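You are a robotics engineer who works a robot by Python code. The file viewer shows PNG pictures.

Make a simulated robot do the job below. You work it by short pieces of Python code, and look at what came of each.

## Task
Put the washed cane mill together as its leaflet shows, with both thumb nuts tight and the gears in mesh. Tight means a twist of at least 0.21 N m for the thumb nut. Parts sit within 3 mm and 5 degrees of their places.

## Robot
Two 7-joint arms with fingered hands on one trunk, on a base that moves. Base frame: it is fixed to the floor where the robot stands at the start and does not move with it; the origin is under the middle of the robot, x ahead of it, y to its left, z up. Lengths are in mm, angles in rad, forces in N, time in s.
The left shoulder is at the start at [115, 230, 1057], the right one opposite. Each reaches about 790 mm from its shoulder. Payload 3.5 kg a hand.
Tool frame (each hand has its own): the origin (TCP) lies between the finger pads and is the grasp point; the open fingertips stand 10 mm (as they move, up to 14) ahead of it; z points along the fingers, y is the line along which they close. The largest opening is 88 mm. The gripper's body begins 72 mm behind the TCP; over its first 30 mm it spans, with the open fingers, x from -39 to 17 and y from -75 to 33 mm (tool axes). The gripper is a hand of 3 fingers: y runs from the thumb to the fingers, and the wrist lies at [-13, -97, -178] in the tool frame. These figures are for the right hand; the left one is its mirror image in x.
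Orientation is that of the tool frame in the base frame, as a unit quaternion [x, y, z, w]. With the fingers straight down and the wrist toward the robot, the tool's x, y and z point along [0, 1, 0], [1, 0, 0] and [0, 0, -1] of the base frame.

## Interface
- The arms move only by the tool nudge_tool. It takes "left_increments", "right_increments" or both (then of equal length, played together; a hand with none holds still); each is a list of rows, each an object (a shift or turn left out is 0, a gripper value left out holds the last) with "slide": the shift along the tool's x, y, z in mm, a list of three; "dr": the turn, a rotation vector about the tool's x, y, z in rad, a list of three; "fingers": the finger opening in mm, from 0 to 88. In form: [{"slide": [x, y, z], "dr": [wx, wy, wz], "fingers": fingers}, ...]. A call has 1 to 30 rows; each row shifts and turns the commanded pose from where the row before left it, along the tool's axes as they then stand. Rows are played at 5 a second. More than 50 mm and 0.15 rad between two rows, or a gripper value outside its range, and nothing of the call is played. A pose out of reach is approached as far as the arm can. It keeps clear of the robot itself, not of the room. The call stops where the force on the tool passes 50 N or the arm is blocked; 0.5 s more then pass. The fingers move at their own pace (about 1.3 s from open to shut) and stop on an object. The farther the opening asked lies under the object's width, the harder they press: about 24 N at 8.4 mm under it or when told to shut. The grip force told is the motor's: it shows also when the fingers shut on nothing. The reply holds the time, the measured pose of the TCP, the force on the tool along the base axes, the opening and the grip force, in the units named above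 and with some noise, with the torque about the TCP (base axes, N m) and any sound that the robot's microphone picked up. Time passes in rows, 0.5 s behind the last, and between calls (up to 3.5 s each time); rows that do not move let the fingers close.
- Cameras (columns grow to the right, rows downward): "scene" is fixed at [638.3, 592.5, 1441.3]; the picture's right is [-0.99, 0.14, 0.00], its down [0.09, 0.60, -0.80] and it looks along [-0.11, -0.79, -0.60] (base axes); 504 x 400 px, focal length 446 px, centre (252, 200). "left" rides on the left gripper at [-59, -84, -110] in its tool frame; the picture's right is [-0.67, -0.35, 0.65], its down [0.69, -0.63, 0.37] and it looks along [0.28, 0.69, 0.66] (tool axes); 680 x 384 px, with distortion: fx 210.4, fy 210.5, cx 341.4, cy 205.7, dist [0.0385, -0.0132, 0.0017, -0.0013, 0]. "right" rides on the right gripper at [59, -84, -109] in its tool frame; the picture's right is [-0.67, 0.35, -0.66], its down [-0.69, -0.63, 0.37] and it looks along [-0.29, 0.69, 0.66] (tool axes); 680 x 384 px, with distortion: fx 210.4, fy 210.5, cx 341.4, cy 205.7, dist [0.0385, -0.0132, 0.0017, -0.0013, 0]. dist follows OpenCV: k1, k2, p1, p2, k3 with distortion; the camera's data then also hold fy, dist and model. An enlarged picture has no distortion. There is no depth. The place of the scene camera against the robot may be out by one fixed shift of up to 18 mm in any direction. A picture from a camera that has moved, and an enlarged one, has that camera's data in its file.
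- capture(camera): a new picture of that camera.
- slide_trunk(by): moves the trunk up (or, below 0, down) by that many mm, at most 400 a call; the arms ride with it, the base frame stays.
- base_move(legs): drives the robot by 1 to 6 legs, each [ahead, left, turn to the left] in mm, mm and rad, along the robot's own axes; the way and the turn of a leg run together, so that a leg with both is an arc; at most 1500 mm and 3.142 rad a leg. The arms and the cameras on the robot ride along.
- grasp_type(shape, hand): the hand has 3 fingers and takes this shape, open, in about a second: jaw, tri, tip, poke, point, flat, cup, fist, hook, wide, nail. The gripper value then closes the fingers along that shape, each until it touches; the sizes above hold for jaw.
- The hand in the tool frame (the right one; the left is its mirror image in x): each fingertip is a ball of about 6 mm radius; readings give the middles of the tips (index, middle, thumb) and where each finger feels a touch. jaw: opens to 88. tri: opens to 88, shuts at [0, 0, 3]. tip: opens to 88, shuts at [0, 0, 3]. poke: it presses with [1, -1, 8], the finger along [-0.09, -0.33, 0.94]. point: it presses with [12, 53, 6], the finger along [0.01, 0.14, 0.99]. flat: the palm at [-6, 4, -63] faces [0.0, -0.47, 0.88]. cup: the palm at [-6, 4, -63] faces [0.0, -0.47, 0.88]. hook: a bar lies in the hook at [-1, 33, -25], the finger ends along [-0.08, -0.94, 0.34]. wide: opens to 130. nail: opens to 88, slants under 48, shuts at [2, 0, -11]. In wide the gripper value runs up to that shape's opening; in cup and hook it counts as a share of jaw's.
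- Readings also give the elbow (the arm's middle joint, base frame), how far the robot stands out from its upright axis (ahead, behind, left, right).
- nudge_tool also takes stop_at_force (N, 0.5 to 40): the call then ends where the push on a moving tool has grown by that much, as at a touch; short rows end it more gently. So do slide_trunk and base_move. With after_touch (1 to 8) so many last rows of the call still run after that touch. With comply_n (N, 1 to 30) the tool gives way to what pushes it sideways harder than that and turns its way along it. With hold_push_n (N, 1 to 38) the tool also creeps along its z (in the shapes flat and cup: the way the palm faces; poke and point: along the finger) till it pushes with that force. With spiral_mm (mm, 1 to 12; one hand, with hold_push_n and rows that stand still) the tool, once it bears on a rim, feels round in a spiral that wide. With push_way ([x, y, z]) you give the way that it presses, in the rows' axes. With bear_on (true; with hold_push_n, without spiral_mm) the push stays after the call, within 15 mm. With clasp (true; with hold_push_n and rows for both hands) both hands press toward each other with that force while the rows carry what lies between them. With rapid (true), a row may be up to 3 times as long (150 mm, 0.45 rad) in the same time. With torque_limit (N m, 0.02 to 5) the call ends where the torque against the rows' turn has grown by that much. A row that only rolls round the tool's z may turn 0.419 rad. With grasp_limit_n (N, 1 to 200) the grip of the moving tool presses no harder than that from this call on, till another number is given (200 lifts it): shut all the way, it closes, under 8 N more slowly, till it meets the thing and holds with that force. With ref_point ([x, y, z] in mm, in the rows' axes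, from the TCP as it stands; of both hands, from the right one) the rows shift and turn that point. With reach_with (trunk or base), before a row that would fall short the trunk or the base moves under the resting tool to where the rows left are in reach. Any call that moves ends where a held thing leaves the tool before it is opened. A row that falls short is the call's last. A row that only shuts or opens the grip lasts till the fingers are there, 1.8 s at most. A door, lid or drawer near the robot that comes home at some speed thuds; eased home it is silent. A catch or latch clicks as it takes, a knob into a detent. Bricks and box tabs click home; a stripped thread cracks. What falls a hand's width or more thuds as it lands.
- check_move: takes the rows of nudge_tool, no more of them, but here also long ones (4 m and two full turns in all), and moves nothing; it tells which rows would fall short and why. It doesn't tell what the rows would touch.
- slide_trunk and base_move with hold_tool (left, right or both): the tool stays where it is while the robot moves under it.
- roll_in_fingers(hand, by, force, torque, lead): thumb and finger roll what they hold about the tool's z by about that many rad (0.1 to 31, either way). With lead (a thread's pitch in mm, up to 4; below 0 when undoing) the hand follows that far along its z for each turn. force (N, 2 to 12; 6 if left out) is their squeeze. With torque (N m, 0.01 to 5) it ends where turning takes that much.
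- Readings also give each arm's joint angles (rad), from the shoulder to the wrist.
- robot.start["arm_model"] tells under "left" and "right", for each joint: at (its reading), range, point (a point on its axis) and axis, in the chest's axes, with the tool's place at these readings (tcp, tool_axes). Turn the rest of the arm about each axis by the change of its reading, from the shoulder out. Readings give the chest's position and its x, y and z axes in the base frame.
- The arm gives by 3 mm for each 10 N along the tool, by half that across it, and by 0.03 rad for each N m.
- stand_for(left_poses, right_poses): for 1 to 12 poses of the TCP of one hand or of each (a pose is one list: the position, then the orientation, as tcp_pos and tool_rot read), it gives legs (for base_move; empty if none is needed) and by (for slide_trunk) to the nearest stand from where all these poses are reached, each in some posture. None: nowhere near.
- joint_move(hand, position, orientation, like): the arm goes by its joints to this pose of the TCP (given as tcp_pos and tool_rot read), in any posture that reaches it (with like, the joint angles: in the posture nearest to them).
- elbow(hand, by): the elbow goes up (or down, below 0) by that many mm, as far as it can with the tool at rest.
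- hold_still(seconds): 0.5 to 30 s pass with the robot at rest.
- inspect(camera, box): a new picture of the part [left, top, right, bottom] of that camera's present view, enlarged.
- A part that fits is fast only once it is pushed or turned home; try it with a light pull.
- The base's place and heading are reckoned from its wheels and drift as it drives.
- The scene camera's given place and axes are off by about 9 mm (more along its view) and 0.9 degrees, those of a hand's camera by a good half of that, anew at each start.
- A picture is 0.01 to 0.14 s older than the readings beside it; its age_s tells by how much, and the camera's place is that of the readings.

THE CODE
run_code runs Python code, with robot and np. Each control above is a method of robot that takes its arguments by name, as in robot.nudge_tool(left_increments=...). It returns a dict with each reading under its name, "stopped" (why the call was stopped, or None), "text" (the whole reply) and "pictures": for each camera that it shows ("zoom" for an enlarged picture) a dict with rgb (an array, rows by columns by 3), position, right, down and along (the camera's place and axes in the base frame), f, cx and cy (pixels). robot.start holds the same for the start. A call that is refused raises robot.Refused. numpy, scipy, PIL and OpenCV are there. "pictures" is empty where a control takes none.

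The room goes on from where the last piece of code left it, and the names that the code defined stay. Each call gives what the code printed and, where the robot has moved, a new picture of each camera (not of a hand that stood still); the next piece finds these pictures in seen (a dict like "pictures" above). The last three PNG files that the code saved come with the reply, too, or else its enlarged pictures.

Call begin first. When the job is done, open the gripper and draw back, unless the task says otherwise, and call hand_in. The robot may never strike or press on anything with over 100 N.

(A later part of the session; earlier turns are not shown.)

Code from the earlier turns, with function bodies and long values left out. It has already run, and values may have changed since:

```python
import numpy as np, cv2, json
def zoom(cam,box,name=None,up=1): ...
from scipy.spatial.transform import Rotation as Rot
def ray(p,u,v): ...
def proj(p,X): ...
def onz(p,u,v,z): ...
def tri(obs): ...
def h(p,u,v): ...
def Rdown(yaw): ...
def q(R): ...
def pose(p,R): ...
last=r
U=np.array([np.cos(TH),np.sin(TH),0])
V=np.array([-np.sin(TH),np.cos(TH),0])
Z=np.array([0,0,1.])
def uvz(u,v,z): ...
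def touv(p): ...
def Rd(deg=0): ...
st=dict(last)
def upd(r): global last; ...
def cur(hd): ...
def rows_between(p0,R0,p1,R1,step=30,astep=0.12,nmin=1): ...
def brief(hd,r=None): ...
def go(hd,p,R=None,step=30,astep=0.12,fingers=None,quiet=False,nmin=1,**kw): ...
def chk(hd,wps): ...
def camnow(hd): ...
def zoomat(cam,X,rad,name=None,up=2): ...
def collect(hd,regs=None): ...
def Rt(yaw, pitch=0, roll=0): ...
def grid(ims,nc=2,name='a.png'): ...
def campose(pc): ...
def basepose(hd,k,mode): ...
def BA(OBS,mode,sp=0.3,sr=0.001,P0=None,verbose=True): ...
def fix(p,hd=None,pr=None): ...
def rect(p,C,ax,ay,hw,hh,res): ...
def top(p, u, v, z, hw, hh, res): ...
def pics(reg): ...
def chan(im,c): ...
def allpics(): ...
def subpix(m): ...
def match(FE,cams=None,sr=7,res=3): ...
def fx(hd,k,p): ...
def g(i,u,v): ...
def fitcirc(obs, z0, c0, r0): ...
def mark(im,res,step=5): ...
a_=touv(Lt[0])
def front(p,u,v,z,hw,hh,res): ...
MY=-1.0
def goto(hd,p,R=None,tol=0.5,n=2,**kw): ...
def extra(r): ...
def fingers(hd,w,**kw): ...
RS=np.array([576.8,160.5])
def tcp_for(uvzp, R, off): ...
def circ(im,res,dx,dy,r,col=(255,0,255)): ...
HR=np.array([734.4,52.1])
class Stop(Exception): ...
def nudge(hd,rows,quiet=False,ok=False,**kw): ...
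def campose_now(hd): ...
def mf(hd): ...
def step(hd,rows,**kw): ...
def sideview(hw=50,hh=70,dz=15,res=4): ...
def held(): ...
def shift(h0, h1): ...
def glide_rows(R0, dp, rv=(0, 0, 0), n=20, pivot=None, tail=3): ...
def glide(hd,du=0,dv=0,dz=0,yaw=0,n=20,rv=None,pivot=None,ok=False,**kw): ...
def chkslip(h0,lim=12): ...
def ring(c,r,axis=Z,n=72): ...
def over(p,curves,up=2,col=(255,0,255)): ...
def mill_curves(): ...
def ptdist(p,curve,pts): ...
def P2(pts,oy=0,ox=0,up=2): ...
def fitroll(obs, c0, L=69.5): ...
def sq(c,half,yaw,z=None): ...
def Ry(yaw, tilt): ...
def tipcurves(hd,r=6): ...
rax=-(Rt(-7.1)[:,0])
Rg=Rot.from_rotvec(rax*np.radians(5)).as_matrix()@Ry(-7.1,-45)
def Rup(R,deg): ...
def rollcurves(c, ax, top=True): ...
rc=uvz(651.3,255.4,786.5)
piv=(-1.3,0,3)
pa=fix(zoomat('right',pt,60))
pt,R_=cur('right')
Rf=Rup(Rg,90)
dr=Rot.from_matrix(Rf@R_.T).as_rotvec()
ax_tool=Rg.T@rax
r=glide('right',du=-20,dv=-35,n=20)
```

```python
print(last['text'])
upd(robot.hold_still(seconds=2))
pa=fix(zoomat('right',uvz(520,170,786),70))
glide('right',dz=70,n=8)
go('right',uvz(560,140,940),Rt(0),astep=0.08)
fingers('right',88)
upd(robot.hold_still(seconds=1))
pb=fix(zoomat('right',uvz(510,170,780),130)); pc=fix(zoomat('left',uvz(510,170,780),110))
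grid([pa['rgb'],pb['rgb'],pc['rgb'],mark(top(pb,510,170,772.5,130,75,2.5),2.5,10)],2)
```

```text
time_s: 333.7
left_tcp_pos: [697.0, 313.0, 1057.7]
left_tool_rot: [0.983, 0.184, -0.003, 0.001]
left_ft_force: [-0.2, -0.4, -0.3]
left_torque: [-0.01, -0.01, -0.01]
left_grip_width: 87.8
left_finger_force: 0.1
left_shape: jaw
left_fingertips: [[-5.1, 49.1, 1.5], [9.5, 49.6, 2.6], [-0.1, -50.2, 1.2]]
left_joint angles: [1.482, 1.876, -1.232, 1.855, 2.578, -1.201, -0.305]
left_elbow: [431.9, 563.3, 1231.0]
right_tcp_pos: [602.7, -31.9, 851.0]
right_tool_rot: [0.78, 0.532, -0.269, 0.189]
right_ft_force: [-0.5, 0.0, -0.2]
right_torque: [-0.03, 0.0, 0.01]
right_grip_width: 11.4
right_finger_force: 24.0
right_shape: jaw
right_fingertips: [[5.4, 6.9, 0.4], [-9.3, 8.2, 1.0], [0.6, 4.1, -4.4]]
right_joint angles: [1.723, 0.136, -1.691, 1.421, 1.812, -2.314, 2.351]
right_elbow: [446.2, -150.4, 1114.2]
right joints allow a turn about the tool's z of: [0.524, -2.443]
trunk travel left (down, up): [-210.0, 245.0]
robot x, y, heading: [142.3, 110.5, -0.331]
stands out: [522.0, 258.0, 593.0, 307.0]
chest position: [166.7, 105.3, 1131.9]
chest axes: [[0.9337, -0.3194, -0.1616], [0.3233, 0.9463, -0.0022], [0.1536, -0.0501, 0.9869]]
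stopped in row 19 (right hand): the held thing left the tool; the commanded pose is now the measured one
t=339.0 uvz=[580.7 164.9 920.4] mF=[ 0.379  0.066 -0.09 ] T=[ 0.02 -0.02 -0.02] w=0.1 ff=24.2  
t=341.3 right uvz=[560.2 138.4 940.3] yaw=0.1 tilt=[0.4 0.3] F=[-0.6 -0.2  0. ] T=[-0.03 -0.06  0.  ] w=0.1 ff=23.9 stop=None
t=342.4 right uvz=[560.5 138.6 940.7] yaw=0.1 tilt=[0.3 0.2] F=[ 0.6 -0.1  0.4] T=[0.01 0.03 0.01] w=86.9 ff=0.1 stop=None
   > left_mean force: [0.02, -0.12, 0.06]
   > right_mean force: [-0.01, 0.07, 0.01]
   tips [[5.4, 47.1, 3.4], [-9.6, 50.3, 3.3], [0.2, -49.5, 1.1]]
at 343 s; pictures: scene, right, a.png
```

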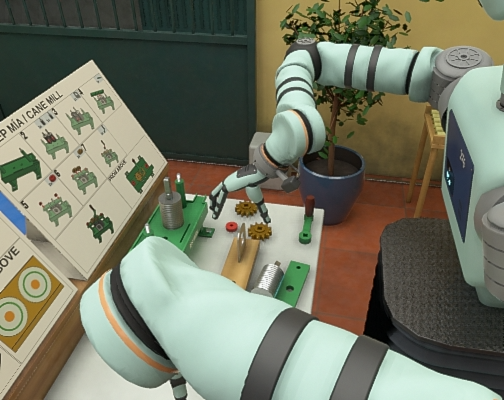

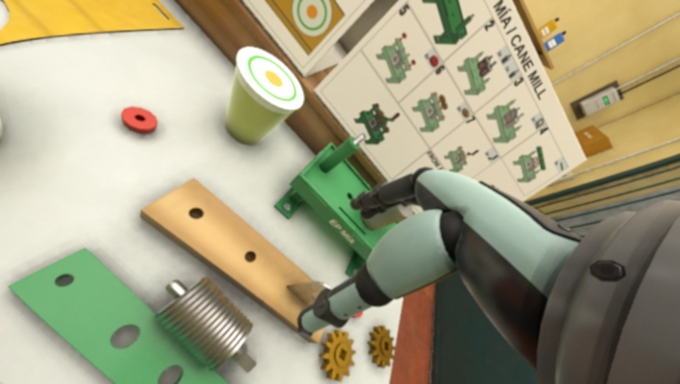

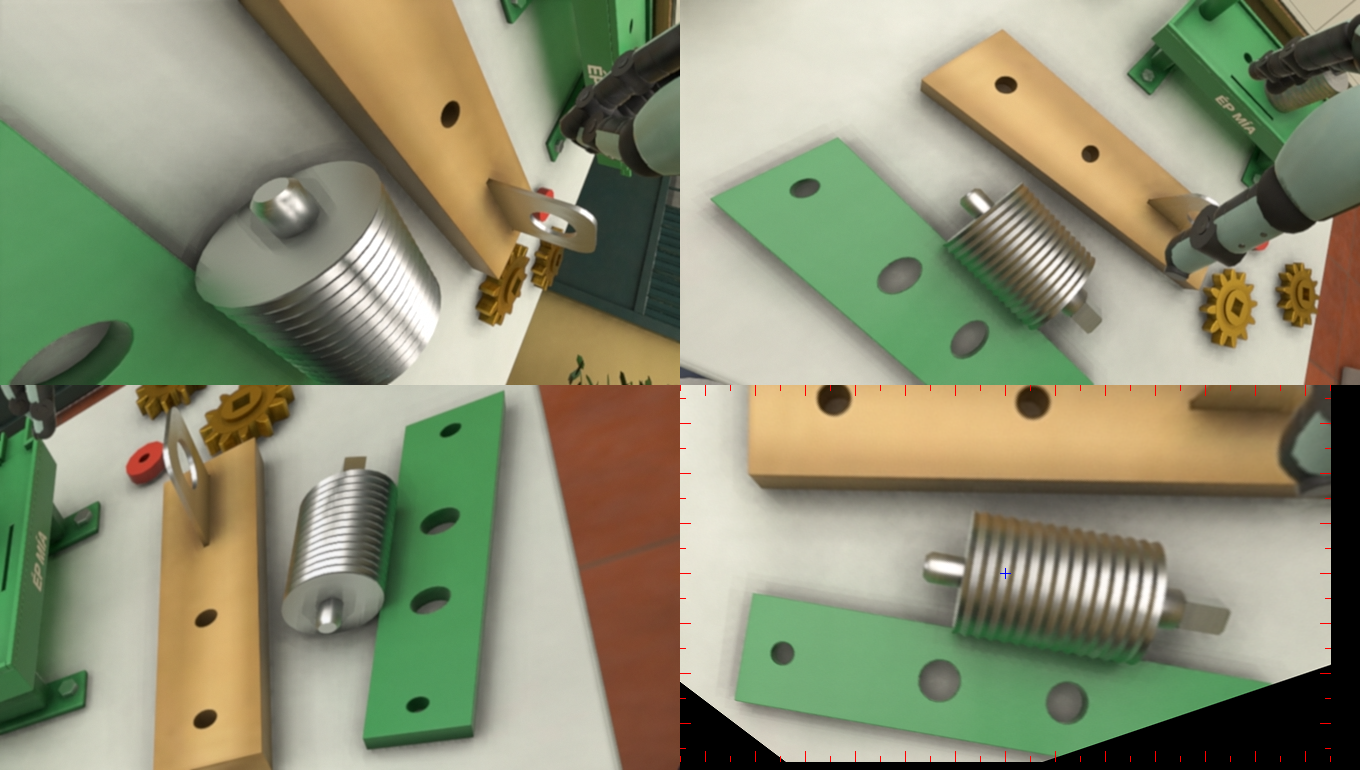

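```python
go('right',uvz(600,160,980),Rt(0))
go('left',uvz(600,450,990),Rt(-60))
ims=[]
for shp in('tip','tri','nail'):
    r=upd(robot.grasp_type(shape=shp,hand='right')); extra(r)
    for w in(30,10):
        r=nudge('right',[{'fingers':w},{},{}],quiet=True); print(shp,w,r['right_grip_width'],r['right_fingertips'])
    pt,R_=cur('right'); p=fix(zoomat('left',pt+Z*35,75))
    ims.append(mark(rect(p,pt-R_[:,2]*35,R_[:,1],R_[:,2],80,48,4)[0],4)); ims.append(held())
grid(ims,2)
```

```text
t=344.5 right uvz=[598.7 159.2 978.7] yaw=0.1 tilt=[-0.1 -0.1] F=[-0.2 -0.1  0. ] T=[ 0.03  0.02 -0.04] w=86.9 ff=0.0 stop=None
t=345.7 left uvz=[599.4 451.7 987.5] yaw=-60.0 tilt=[-0.2 -0.1] F=[ 0.5 -0.2 -0.6] T=[0. 0. 0.] w=87.8 ff=0.0 stop=None
   > left_mean force: [-0.05, -0.04, -0.02]
   > right_mean force: [0.21, 0.04, 0.19]
tip 30 29.9 [[-0.3, 20.9, 3.8], [-6.7, -3.7, -39.9], [0.0, -22.3, 2.0]]
   > left_mean force: [0.0, -0.2, 0.0]
   > right_mean force: [-0.2, 0.02, -0.05]
tip 10 11.9 [[-0.2, 10.7, 2.2], [-6.7, -3.7, -39.9], [-0.2, -12.3, 2.5]]
   > left_mean force: [-0.03, -0.14, -0.03]
   > right_mean force: [0.02, -0.13, -0.11]
tri 30 28.8 [[6.5, 19.9, 2.5], [-6.3, 20.7, 3.6], [-0.4, -20.2, 3.6]]
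   > left_mean force: [0.1, 0.21, 0.02]
   > right_mean force: [0.04, 0.0, -0.13]
tri 10 7.6 [[7.1, 10.9, 3.5], [-7.7, 10.6, 2.7], [-0.5, -10.6, 3.3]]
   > left_mean force: [0.3, -0.18, 0.01]
   > right_mean force: [0.08, -0.09, 0.01]
nail 30 29.2 [[0.8, 21.0, -9.4], [-7.8, -2.7, -39.0], [0.4, -21.4, -10.6]]
   > left_mean force: [0.06, -0.03, 0.1]
   > right_mean force: [0.1, -0.23, -0.16]
nail 10 10.7 [[2.8, 10.9, -10.7], [-7.8, -2.7, -39.0], [1.3, -12.3, -10.5]]
at 360 s; pictures: scene, right, left, a.png
```

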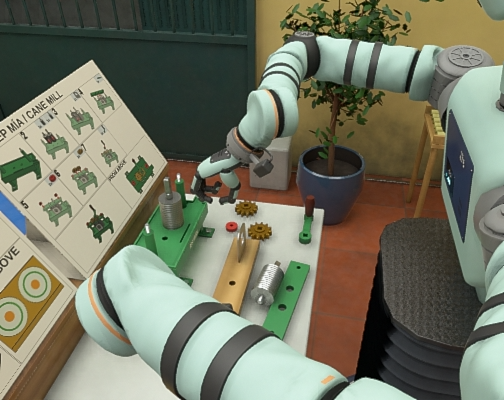

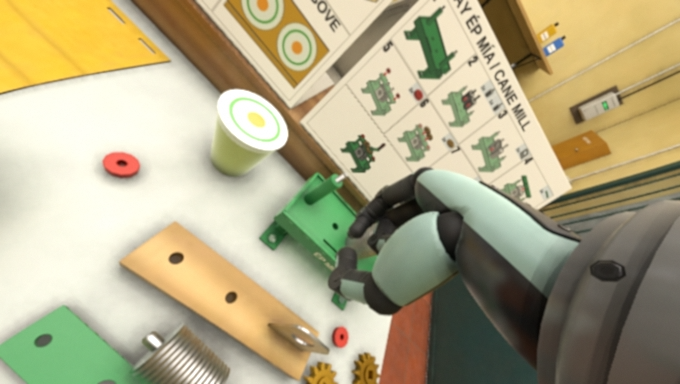

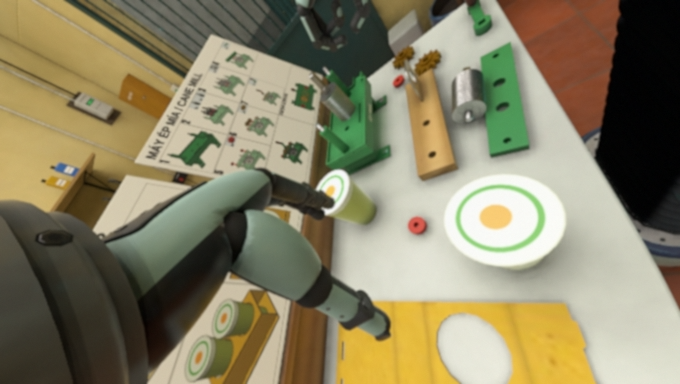

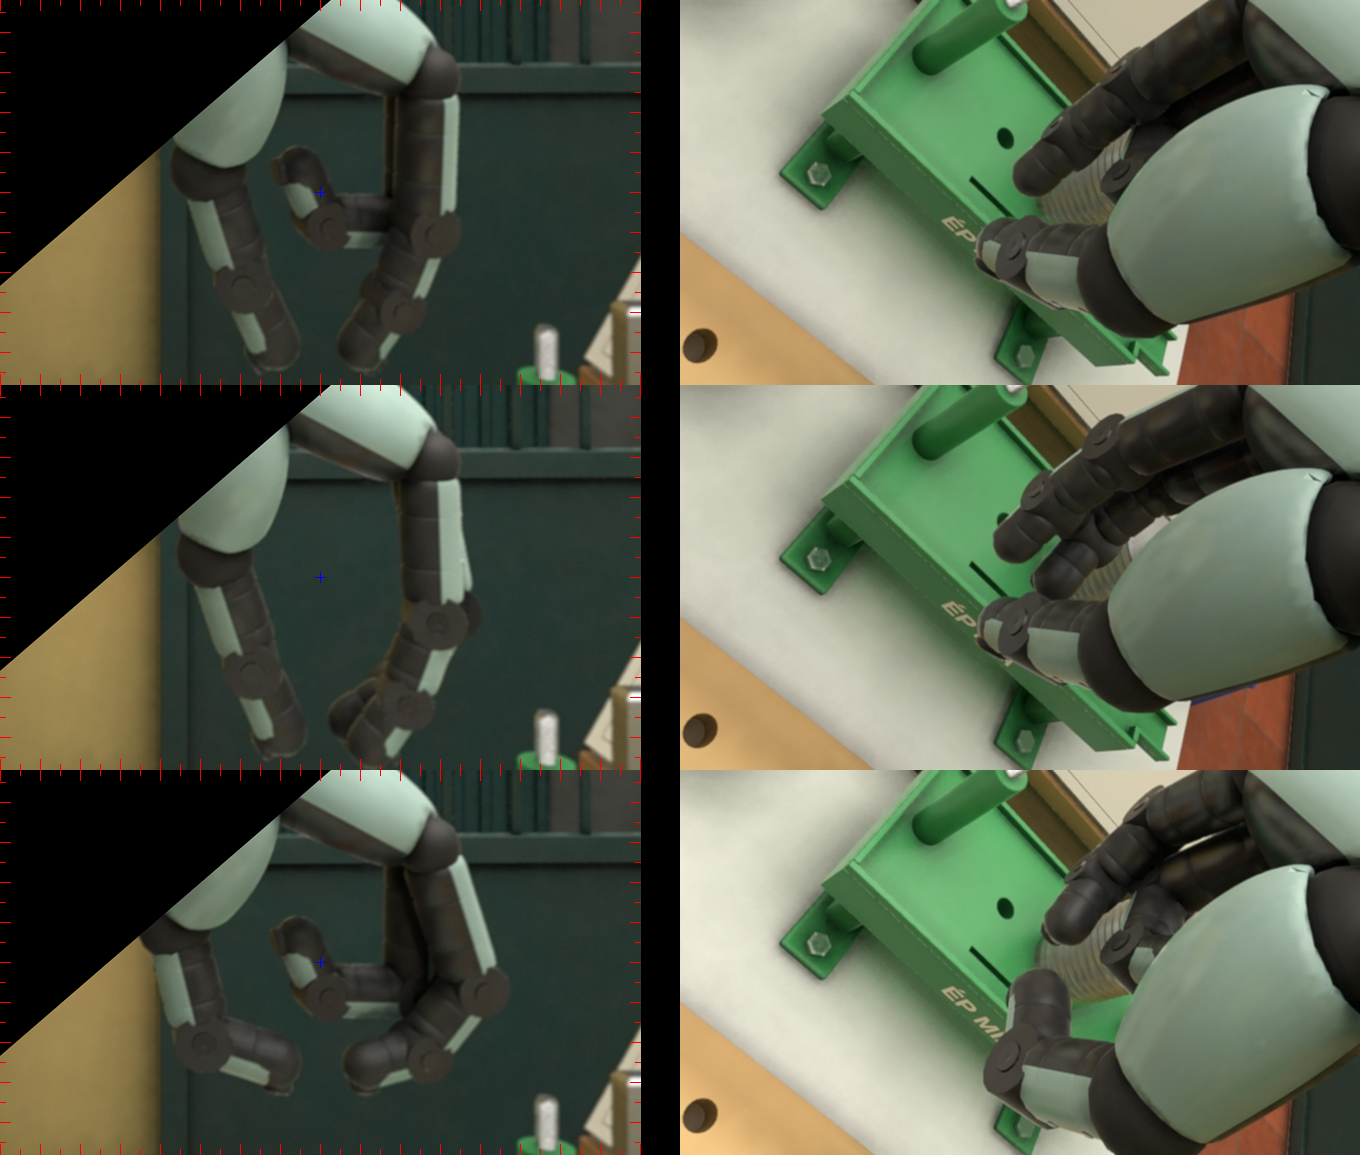

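```python
r=upd(robot.grasp_type(shape='tip',hand='right')); fingers('right',30)
Rg=Rt(MY)
go('right',uvz(*HR,985),Rg)
def best(hd):
    a=cur(hd)[0]; b=campose_now(hd)[0]; return (a+b)/2
p=touv(best('right')); print(p)
glide('right',du=HR[0]-p[0],dv=HR[1]-p[1],dz=941.5-p[2],n=12,stop_at_force=3)
pt,R_=cur('right'); print(touv(best('right')))
pa=fix(zoomat('right',uvz(*HR,935),40)); pb=fix(zoomat('left',uvz(*HR,935),45))
cs=[sq(uvz(*HR,952),4,MY),ring(uvz(*HR,901.4),23.7)]+tipcurves('right')
grid([over(pa,cs),over(pb,cs)],1)
```

```text
t=362.6 right uvz=[598.7 159.6 978.5] yaw=0.1 tilt=[-0.1 -0.1] F=[-0.4 -0.3  0.1] T=[-0.03 -0.01  0.  ] w=25.1 ff=0.0 stop=None
   > left_mean force: [0.0, 0.2, -0.17]
   > right_mean force: [0.26, 0.11, -0.13]
   tips [[0.8, 16.0, 2.9], [-7.0, -3.6, -40.6], [1.2, -16.7, 1.6]]
t=364.3 right uvz=[735.   52.5 984.4] yaw=-0.8 tilt=[-0.3 -0.2] F=[-0.7 -0.9 -0.7] T=[-0.01 -0.01  0.01] w=29.1 ff=0.1 stop=None
[734.964  52.475 984.766]
t=367.6 uvz=[735.1  51.2 942.2] mF=[-0.022  0.405  0.11 ] T=[0.   0.   0.02] w=29.1 ff=0.0  
[735.892  52.378 942.022]
at 368 s; pictures: scene, right, a.png
```

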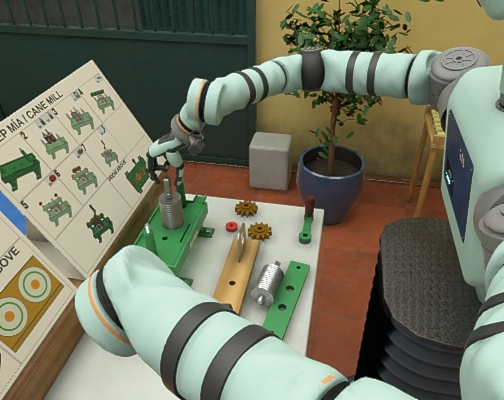

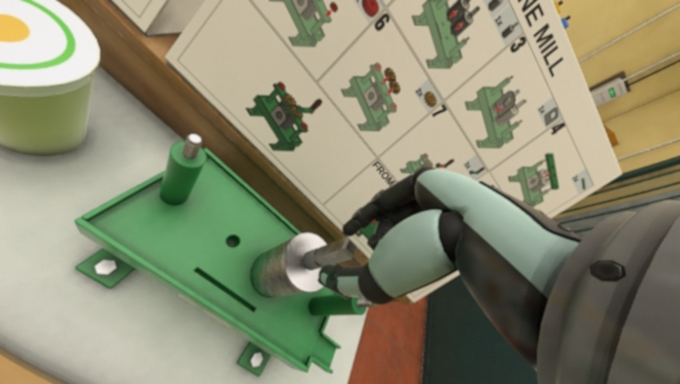

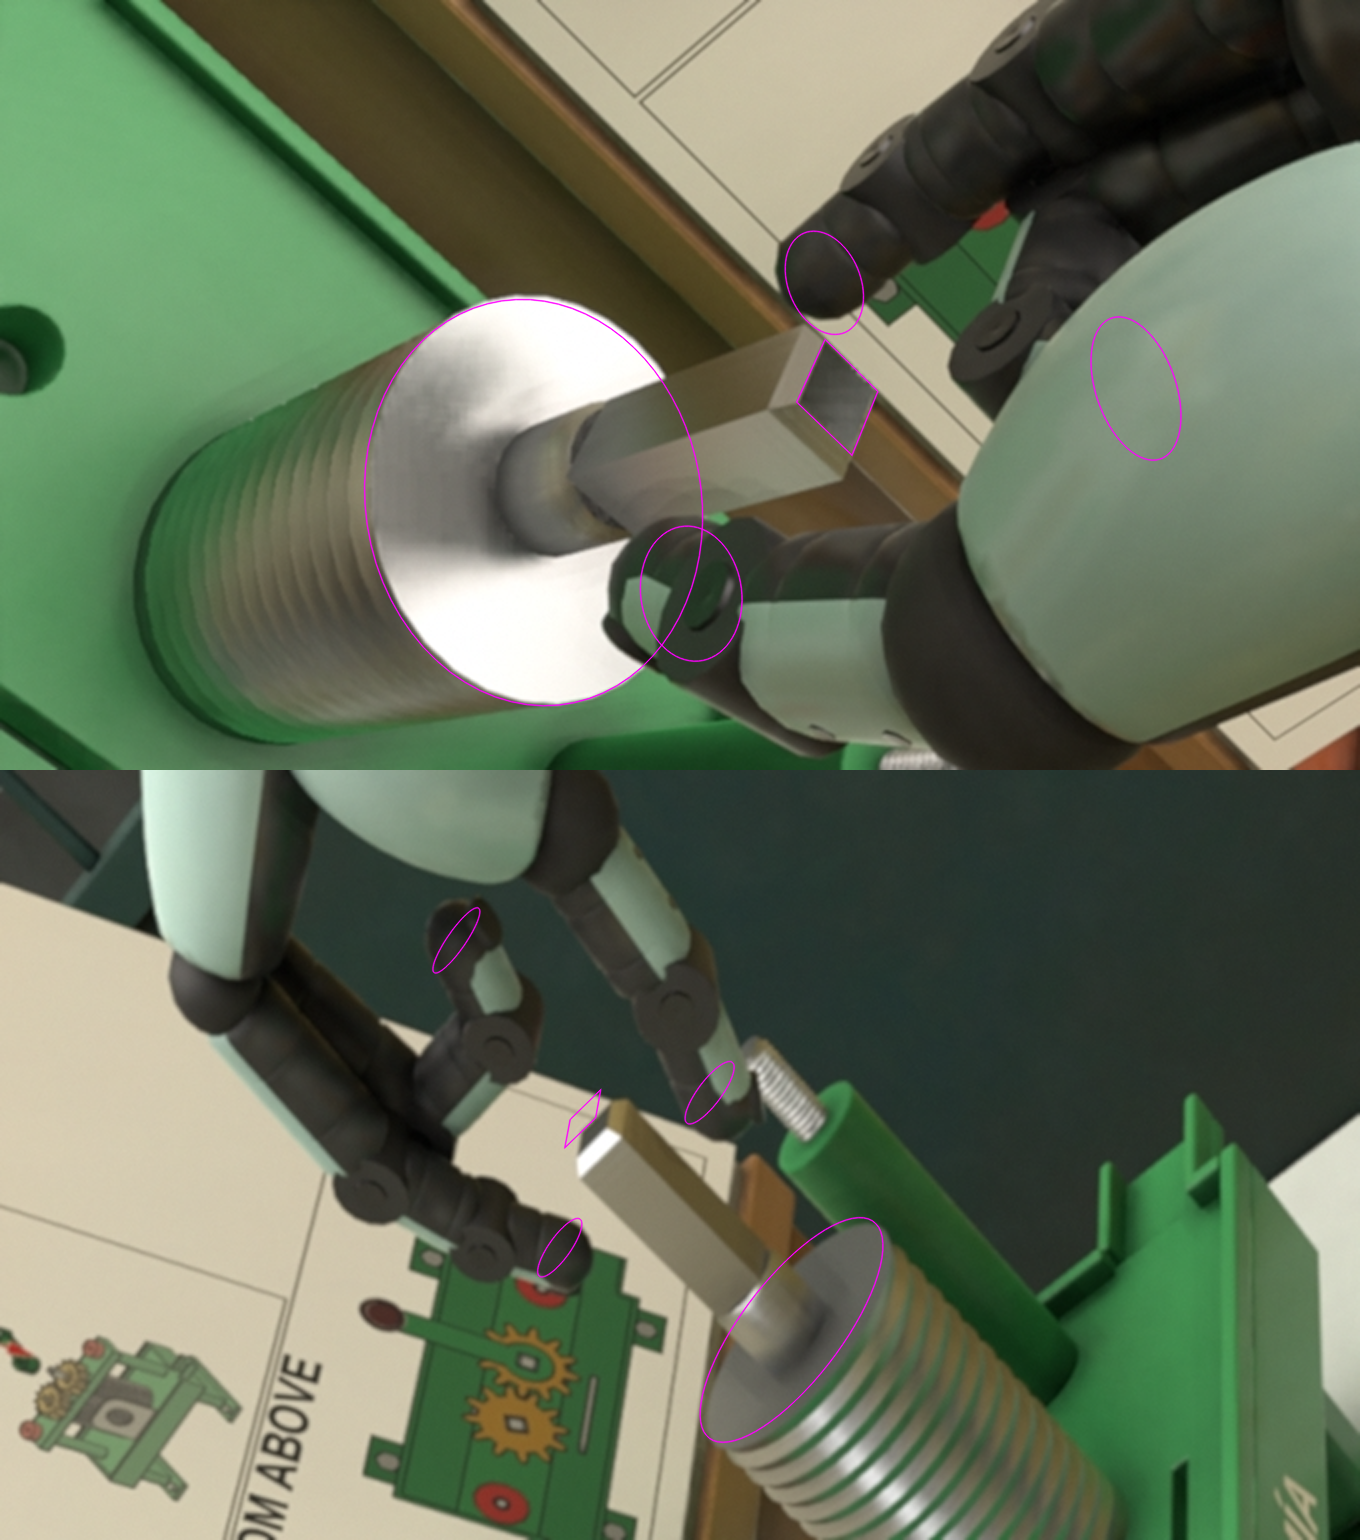

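```python
glide('right',du=-0.8,dz=-2,n=3)
step('right',[{'fingers':15},{},{}])
r=step('right',[{'fingers':0},{},{},{}]); print(r.get('right_touch'),r['right_fingertips'])
ims=[held()]
for i in range(5):
    r=glide('right',dz=2.5,n=3); print('   ',r.get('right_touch'),r['right_fingertips'])
ims.append(held())
grid(ims,2)
```

```text
t=368.9 uvz=[732.9  51.8 939.9] mF=[-0.465  0.095 -0.05 ] T=[-0.01 -0.    0.01] w=29.1 ff=0.1  
t=370.6 uvz=[732.9  51.9 939.9] mF=[ 0.432  0.126 -0.12 ] T=[-0.02 -0.02 -0.01] w=15.3 ff=0.1  
t=372.3 uvz=[733.1  51.7 939.7] mF=[ 0.444 -0.187  0.2  ] T=[-0.01 -0.06  0.  ] w=4.3 ff=24.7  
[[0.0, 6.7, 4.0], None, [0.4, -4.3, 1.5]] [[-0.2, 10.2, 4.5], [-7.2, -3.9, -45.4], [0.2, -7.0, 1.8]]
t=373.6 uvz=[734.7  52.1 940.2] mF=[-0.668  0.163 -4.65 ] T=[-0.03 -0.02  0.  ] w=3.9 ff=24.6  
    [[-0.9, 6.7, 4.1], None, [-0.1, -3.6, 2.4]] [[1.2, 8.8, 4.1], [-6.8, -2.4, -49.4], [-0.3, -7.7, 1.6]]
t=374.9 uvz=[734.3  50.8 943. ] mF=[ 0.219 -0.147 -8.5  ] T=[-0.01  0.01 -0.03] w=3.9 ff=24.4  
    [[0.1, 6.6, 4.1], None, [-0.3, -3.7, 1.6]] [[1.2, 8.8, 4.1], [-6.8, -2.4, -49.4], [-0.3, -7.7, 1.6]]
t=376.2 uvz=[735.4  51.2 943.7] mF=[  0.17    0.153 -10.06 ] T=[ 0.02 -0.06  0.01] w=3.9 ff=24.0  
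    [[-0.2, 7.1, 4.5], None, [0.5, -4.1, 2.4]] [[1.2, 8.8, 4.1], [-6.8, -2.4, -49.4], [-0.3, -7.7, 1.6]]
t=378.3 uvz=[733.1  52.1 950.7] mF=[ 0.282 -0.115 -9.85 ] T=[ 0.03 -0.01 -0.01] w=3.9 ff=24.2  
    [[-0.3, 7.8, 3.6], None, [0.8, -3.7, 1.8]] [[1.2, 8.8, 4.1], [-6.8, -2.4, -49.4], [-0.3, -7.7, 1.6]]
t=379.6 uvz=[733.4  53.  952.6] mF=[  0.347   0.129 -10.28 ] T=[-0.01 -0.01  0.  ] w=3.9 ff=24.5  
    [[0.6, 7.2, 3.5], None, [0.3, -4.5, 2.0]] [[1.2, 8.8, 4.1], [-6.8, -2.4, -49.4], [-0.3, -7.7, 1.6]]
at 380 s; pictures: scene, right, a.png
```

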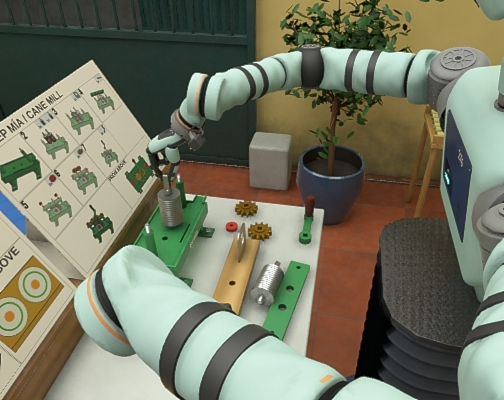

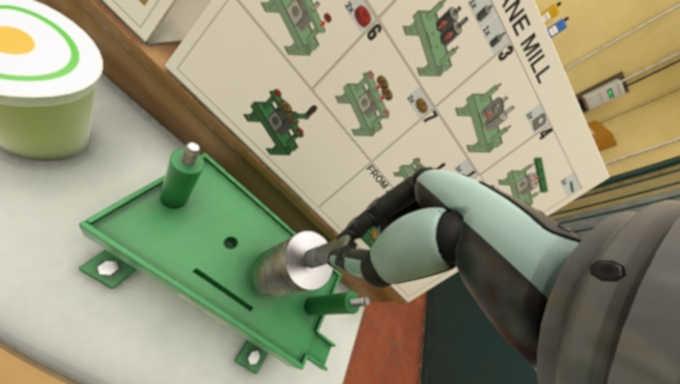

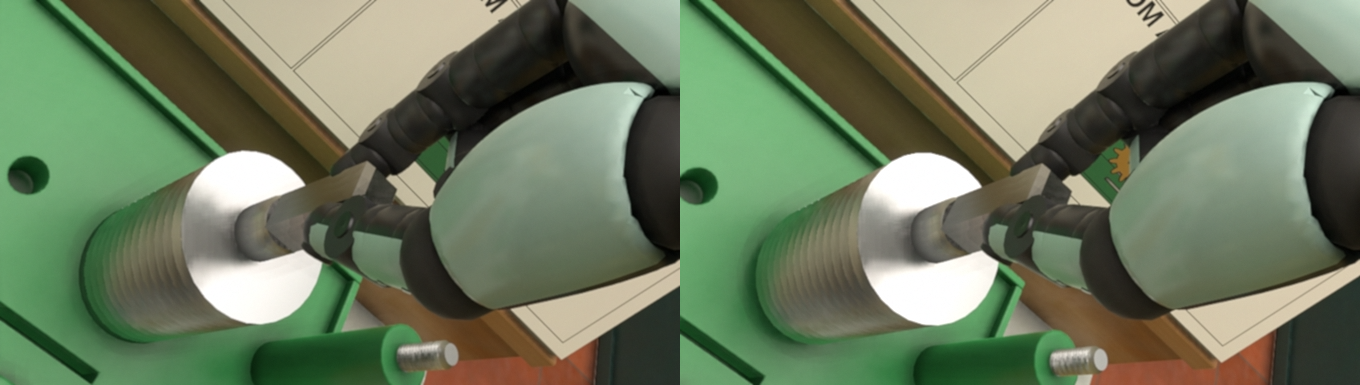

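```python
glide('right',dz=-4,n=4)
h0=held()
def shift2(h0,h1,boxes=((170,140,260,300),(340,155,400,205))):
    a=cv2.cvtColor(h0,cv2.COLOR_RGB2GRAY).astype(np.float32); b=cv2.cvtColor(h1,cv2.COLOR_RGB2GRAY).astype(np.float32); out=[]
    for (x0,y0,x1,y1) in boxes:
        m=cv2.matchTemplate(b[y0-25:y1+25,x0-40:x1+40],a[y0:y1,x0:x1],cv2.TM_CCOEFF_NORMED); s_=subpix(m)
        out.append(None if s_ is None else (round(float(s_[0])-40,1),round(float(s_[1])-25,1),round(float(s_[2]),2)))
    return out
for lim in(18,15,13,11,9):
    r=step('right',[{'fingers':0}]+[{}]*6,grasp_limit_n=lim); print(lim,shift2(h0,held()))
    if mf('right')[2]>-8.5 or r['stopped']: break
r=step('right',[{'fingers':0}]+[{}]*4,grasp_limit_n=200); h1=held(); print(shift2(h0,h1))
grid([h0,h1],2)
```

```text
t=381.1 uvz=[734.4  51.9 948.2] mF=[  0.463   0.284 -10.19 ] T=[-0.02 -0.03 -0.01] w=3.9 ff=24.4  
t=382.6 uvz=[734.5  52.3 948. ] mF=[ 0.089 -0.012 -9.96 ] T=[-0.02 -0.02  0.  ] w=3.2 ff=18.2  
18 [(-1.0, 1.1, 0.99), (-1.8, 1.8, 0.98)]
t=384.1 uvz=[734.4  52.2 948. ] mF=[ 0.319 -0.007 -9.85 ] T=[ 0.02 -0.03 -0.02] w=3.4 ff=14.7  
15 [(-2.9, 0.4, 0.99), (-5.6, -1.2, 0.89)]
t=385.6 uvz=[734.5  52.3 948.7] mF=[ 0.249  0.138 -9.41 ] T=[ 0.01 -0.02  0.01] w=4.0 ff=13.1  
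13 [(-13.7, 6.3, 0.95), (-12.3, 5.2, 0.68)]
t=387.1 uvz=[734.5  52.2 948.1] mF=[ 0.587 -0.36  -7.64 ] T=[ 0.    0.02 -0.04] w=4.8 ff=11.2  
11 [(-14.7, 5.3, 0.96), (-18.9, 4.3, 0.7)]
t=388.2 uvz=[734.4  52.2 947.9] mF=[ 0.18  -0.499 -7.74 ] T=[-0.02  0.   -0.01] w=4.1 ff=24.1  
[(-13.0, 6.4, 0.96), (-12.3, 5.9, 0.69)]
at 388 s; pictures: scene, right, a.png
```

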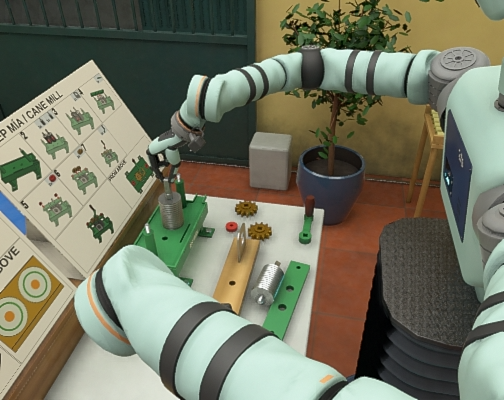

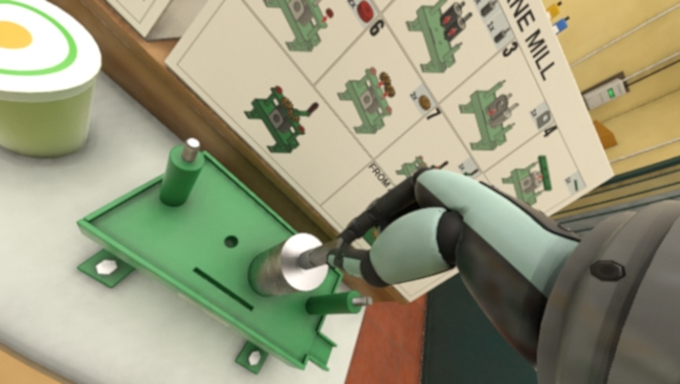

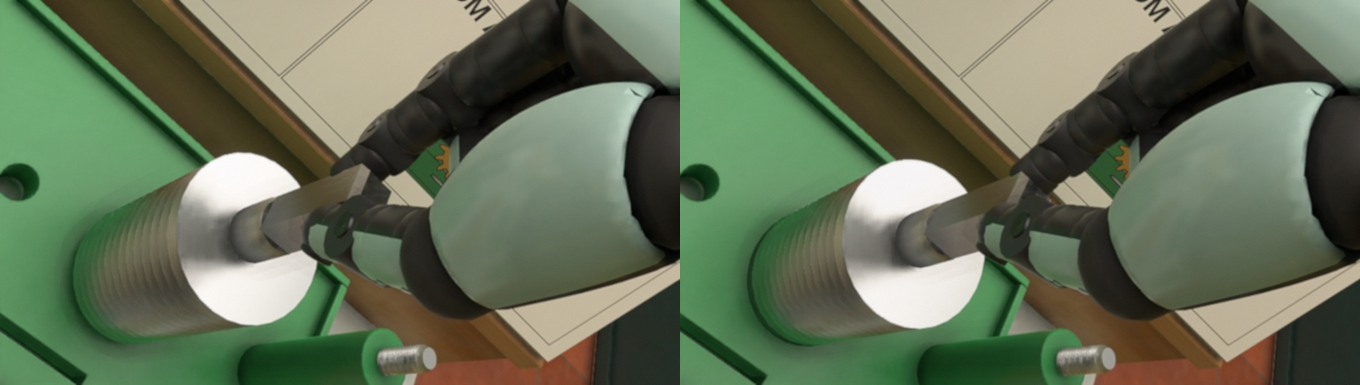

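```python
glide('right',dz=-2,n=3)
yv=cur('right')[1][:,1]
for s_ in(1,1,-1,-1):
    r=glide('right',rv=yv*np.radians(12*s_),pivot=(0,1,3),n=8); print('   ',r.get('right_touch'))
h2=held(); print(shift2(h1,h2))
grid([h1,h2],2)
```

```text
t=389.7 uvz=[734.2  51.9 948.5] mF=[ 1.032 -0.673 -3.89 ] T=[ 0.01 -0.02  0.02] w=4.1 ff=24.0  
t=392.0 uvz=[734.2  51.4 948.5] mF=[ 0.595  0.952 -4.48 ] T=[-0.02 -0.05 -0.02] w=3.6 ff=24.1  
    [[1.4, 5.5, 2.5], None, [1.1, -5.9, 1.6]]
t=394.3 uvz=[733.5  50.  947.5] mF=[ 0.975  0.86  -3.17 ] T=[-0.05 -0.04  0.  ] w=3.6 ff=24.0  
    [[0.6, 5.7, 3.6], None, [0.6, -4.9, 1.5]]
t=396.6 uvz=[732.4  51.2 949.1] mF=[ 1.342  0.372 -3.58 ] T=[ 0.03 -0.05 -0.04] w=3.5 ff=23.8  
    [[0.5, 6.9, 4.2], None, [0.2, -3.9, 0.5]]
t=398.9 uvz=[732.7  51.3 949.4] mF=[ 1.031  0.541 -5.94 ] T=[ 0.02 -0.05 -0.02] w=3.5 ff=24.4  
    [[0.9, 5.4, 4.0], None, [-0.1, -4.5, 2.0]]
[(1.4, 0.6, 0.99), (-0.7, -1.7, 0.98)]
at 399 s; pictures: scene, a.png
```

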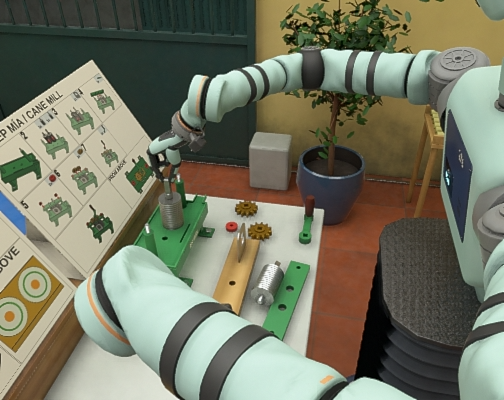

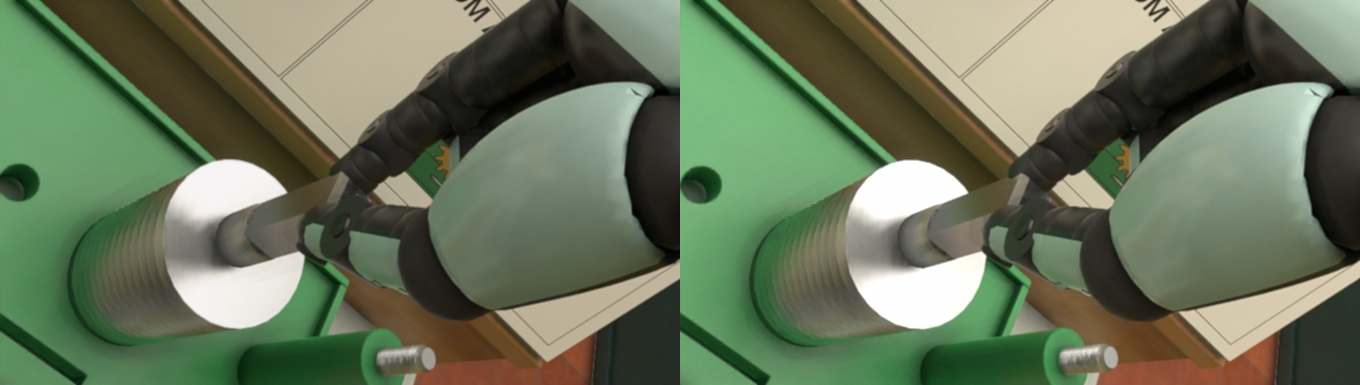

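```python
glide('right',dz=-3,n=3)
step('right',[{'fingers':14},{},{}]); step('right',[{'fingers':30},{},{}])
glide('right',dz=40,n=8)
go('right',uvz(600,40,950),Rt(20))
go('right',uvz(505,40,870),Rt(45))
upd(robot.hold_still(seconds=0.5))
pa=fix(zoomat('right',uvz(497,110,786),45))
go('right',uvz(510,60,880),Rt(-9))
upd(robot.hold_still(seconds=0.5))
pb=fix(zoomat('right',uvz(502,130,786),75)); pc=fix(zoomat('left',uvz(502,130,786),75))
grid([pa['rgb'],pb['rgb'],mark(top(pb,502,135,786.5,80,45,4),4),mark(top(pa,502,135,786.5,80,45,4),4)],2)
```

```text
t=400.2 uvz=[732.8  51.2 948.6] mF=[1.637 1.772 0.69 ] T=[ 0.01 -0.07 -0.04] w=3.5 ff=24.0  
t=403.7 uvz=[732.7  50.8 949.5] mF=[ 0.322  0.046 -1.14 ] T=[-0.01 -0.01 -0.04] w=14.8 ff=0.0  
t=404.8 uvz=[732.6  50.9 949.6] mF=[-0.099  0.135  0.05 ] T=[ 0.02 -0.    0.  ] w=29.3 ff=0.1  
t=407.1 uvz=[733.1  51.9 982.3] mF=[-0.265  0.438  0.02 ] T=[-0.    0.03  0.01] w=29.3 ff=0.2  
t=408.7 right uvz=[601.9  41.3 952.6] yaw=19.9 tilt=[ 0.4 -0.5] F=[ 0.2  0.5 -0.2] T=[ 0.02 -0.03  0.01] w=29.5 ff=0.0 stop=None
t=410.2 right uvz=[501.8  36.9 868.7] yaw=45.2 tilt=[-0.2  0.2] F=[-0.1  0.8 -0.6] T=[0.03 0.01 0.01] w=29.5 ff=0.0 stop=None
t=412.7 right uvz=[512.6  62.5 882. ] yaw=-9.0 tilt=[-0.1  0.1] F=[ 0.1 -0.3 -0.2] T=[ 0.03  0.   -0.01] w=29.5 ff=0.1 stop=None
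at 413 s; pictures: scene, right, a.png
```

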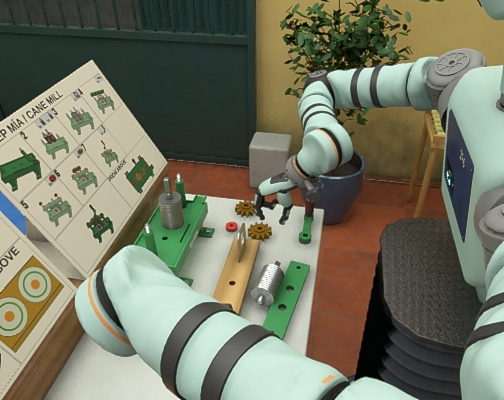

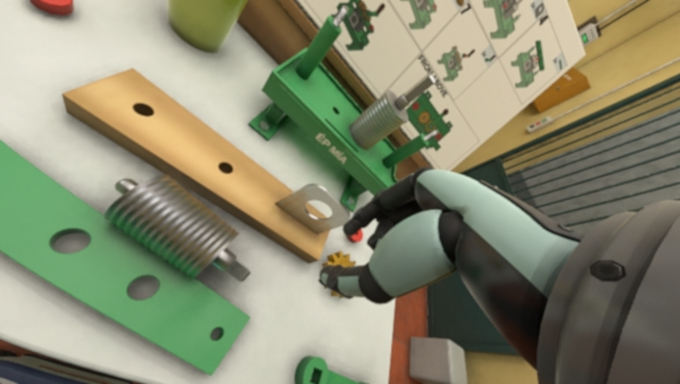

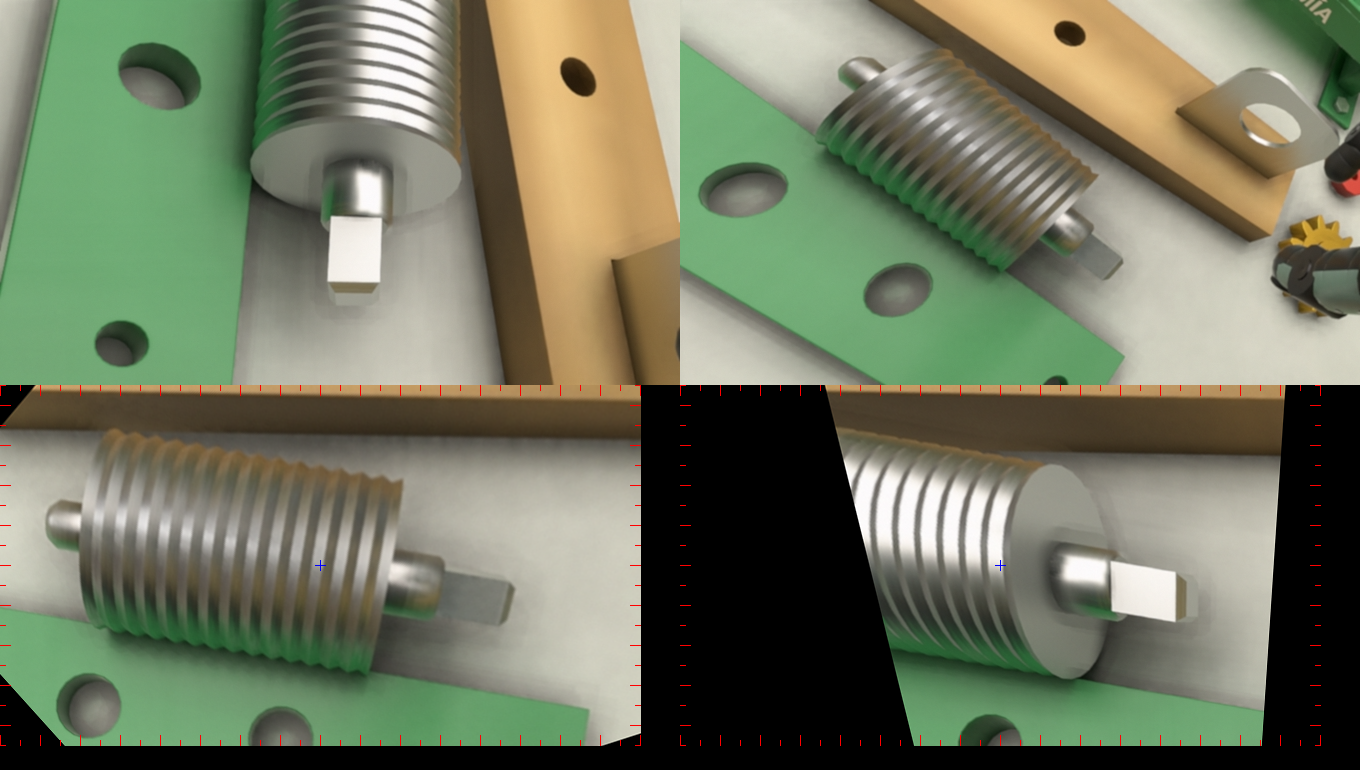

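```python
def lyingfit(x):
    c=uvz(x[0],x[1],786.4); a=np.radians(x[2]); s_=U*np.sin(a)-V*np.cos(a); n_=np.cross(Z,s_)   # n_: forward
    ro=np.radians(x[3]); up_=Z*np.cos(ro)-n_*np.sin(ro); fw=n_*np.cos(ro)+Z*np.sin(ro)
    cs=rollcurves(c,s_)
    for d,hf in((47,5.5),(63.5,5.5),(66,4)): cs.append(np.array([c+s_*d+hf*(i*up_+j*fw) for i,j in((1,1),(1,-1),(-1,-1),(-1,1),(1,1))]))
    return cs,c,s_,fw,up_
X=[503.0,152.8,-9.2,23]
cs,c,s_,fw,up_=lyingfit(X)
grid([over(pa,cs),over(pb,cs)],1)
Rg=np.stack([-s_,fw,-up_],1); print(np.linalg.det(Rg))
T=c+s_*54-Rg@np.array([0,0.5,3.]); print(touv(T))
chk('right',[(T+up_*50,Rg),(T,Rg)])
chk('right',[(T+Z*50,Rt(-9)),(T,Rt(-9)),(uvz(518,130,830),Rt(0)),(uvz(519,215,870),Rt(0))])
```

```text
1.0000000000000002
[492.755  99.756 788.966]
every row is in reach
right fingertips at the last pose, as now bent (base frame): [[516.0, -74.0, 793.0], [479.0, -62.0, 822.0], [482.0, -55.0, 778.0]]
every row is in reach
right fingertips at the last pose, as now bent (base frame): [[580.0, 29.0, 866.0], [555.0, 31.0, 908.0], [540.0, 43.0, 867.0]]
at 413 s; pictures: scene, a.png
```

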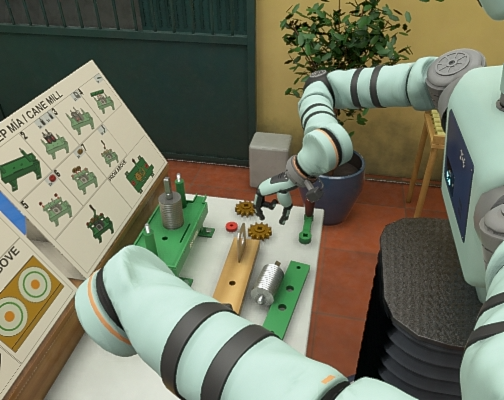

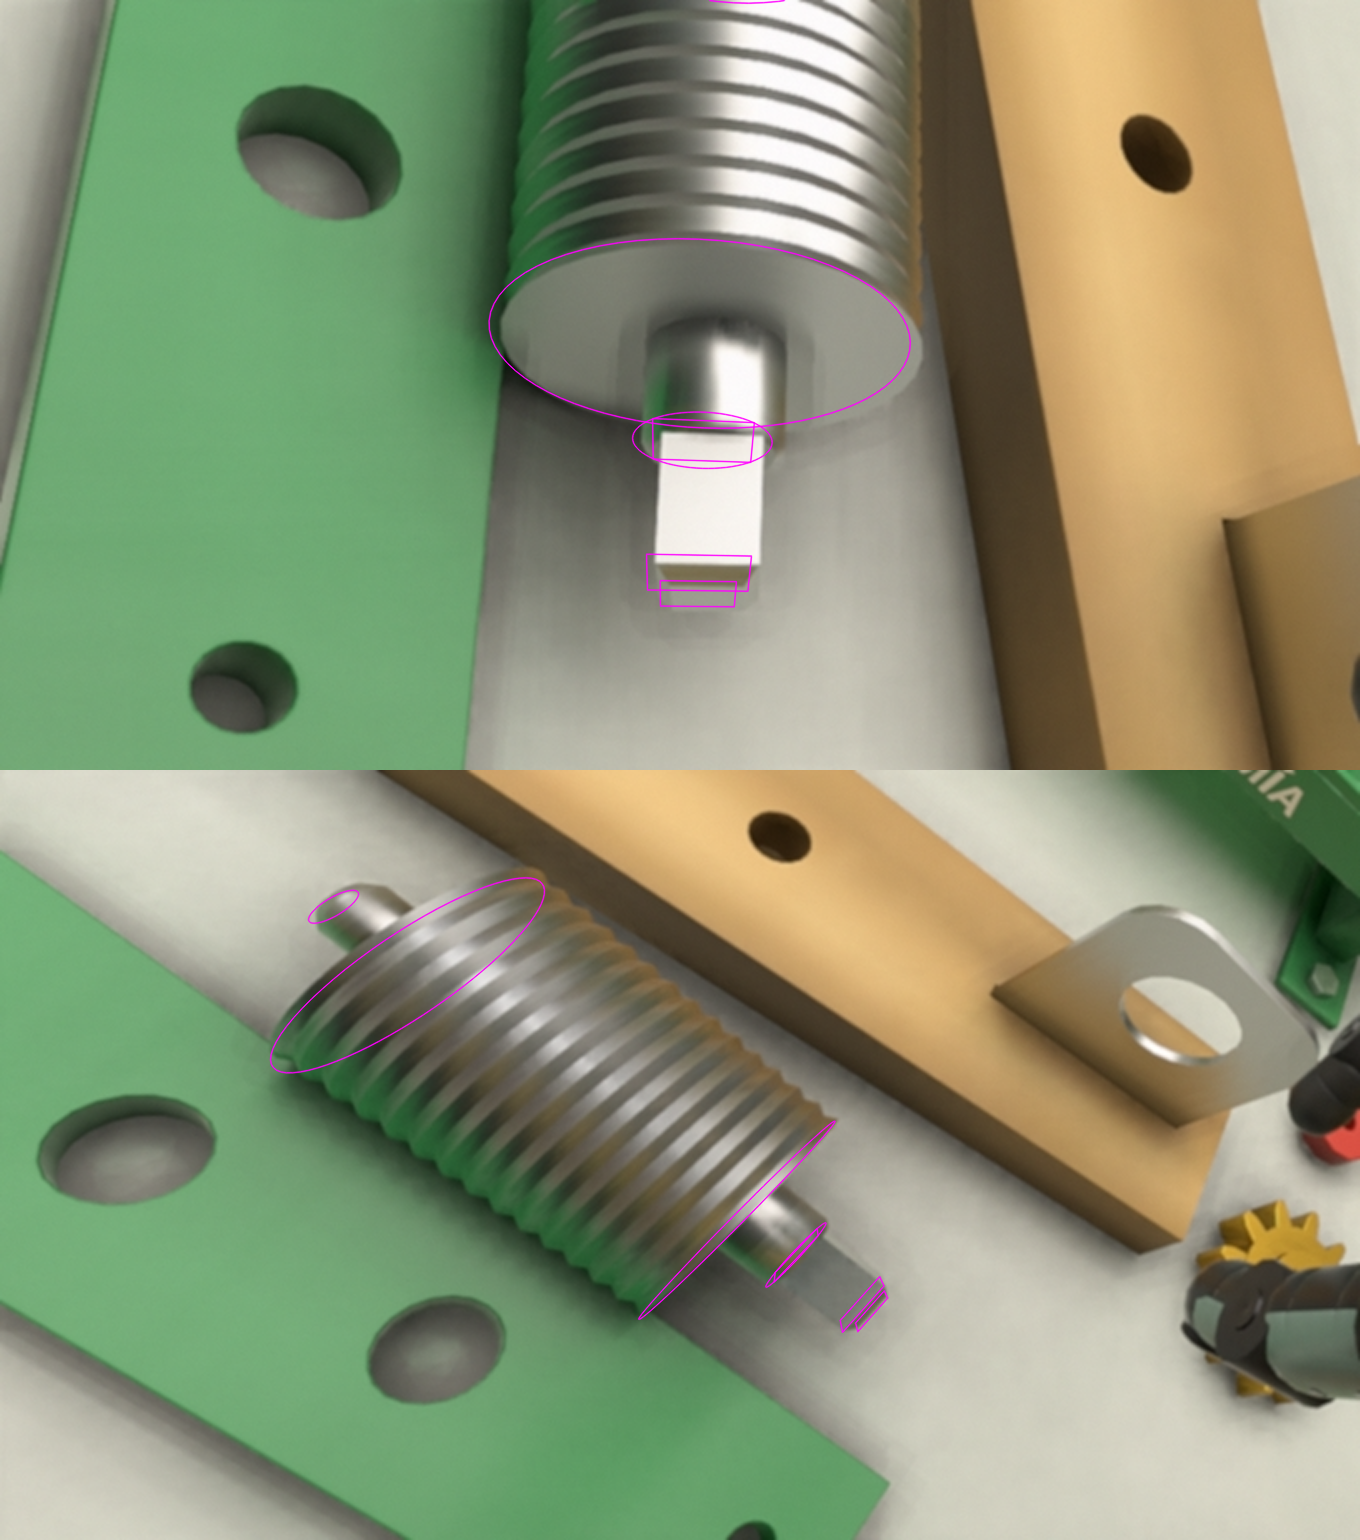

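```python
X=[503.8,152.4,-9.6,23]
cs,c,s_,fw,up_=lyingfit(X)
Rg=np.stack([-s_,fw,-up_],1)
T=c+s_*55-Rg@np.array([0,0.3,2.2]); print(touv(T))
fingers('right',23)
go('right',T+up_*45,Rg,step=15,astep=0.06)
print(touv(st['right_elbow']))
d=touv(T+up_*14-best('right')); glide('right',*d,n=10,stop_at_force=3)
pt,R_=cur('right'); print('err',R_.T@(T-best('right')),Rot.from_matrix(R_.T@Rg).as_rotvec())
pa=fix(zoomat('right',T,35))
grid([over(pa,cs+tipcurves('right'))],1)
```

```text
[493.508  98.36  788.308]
t=414.2 right uvz=[512.3  62.1 881.9] yaw=-8.9 tilt=[-0.1  0.1] F=[-0.2 -0.2  0.4] T=[ 0.03 -0.01  0.02] w=22.8 ff=0.1 stop=None
   > left_mean force: [0.0, -0.27, -0.21]
   > right_mean force: [-0.12, -0.18, -0.06]
   tips [[1.4, 14.8, 2.5], [-6.9, -2.4, -39.6], [0.1, -13.3, 1.2]]
t=416.1 right uvz=[474.1 101.2 829.1] yaw=-9.7 tilt=[22.  -3.6] F=[ 0.   0.9 -0.7] T=[-0.01  0.03  0.02] w=24.2 ff=0.1 stop=None
[ 368.835 -163.813  907.8  ]
t=418.9 uvz=[488.5  99.5 801. ] mF=[ 0.008 -0.24   0.07 ] T=[-0.    0.03 -0.04] w=24.2 ff=0.1  
err [-0.454 -0.31  13.638] [-0.002 -0.001 -0.002]
at 419 s; pictures: scene, right, a.png
```

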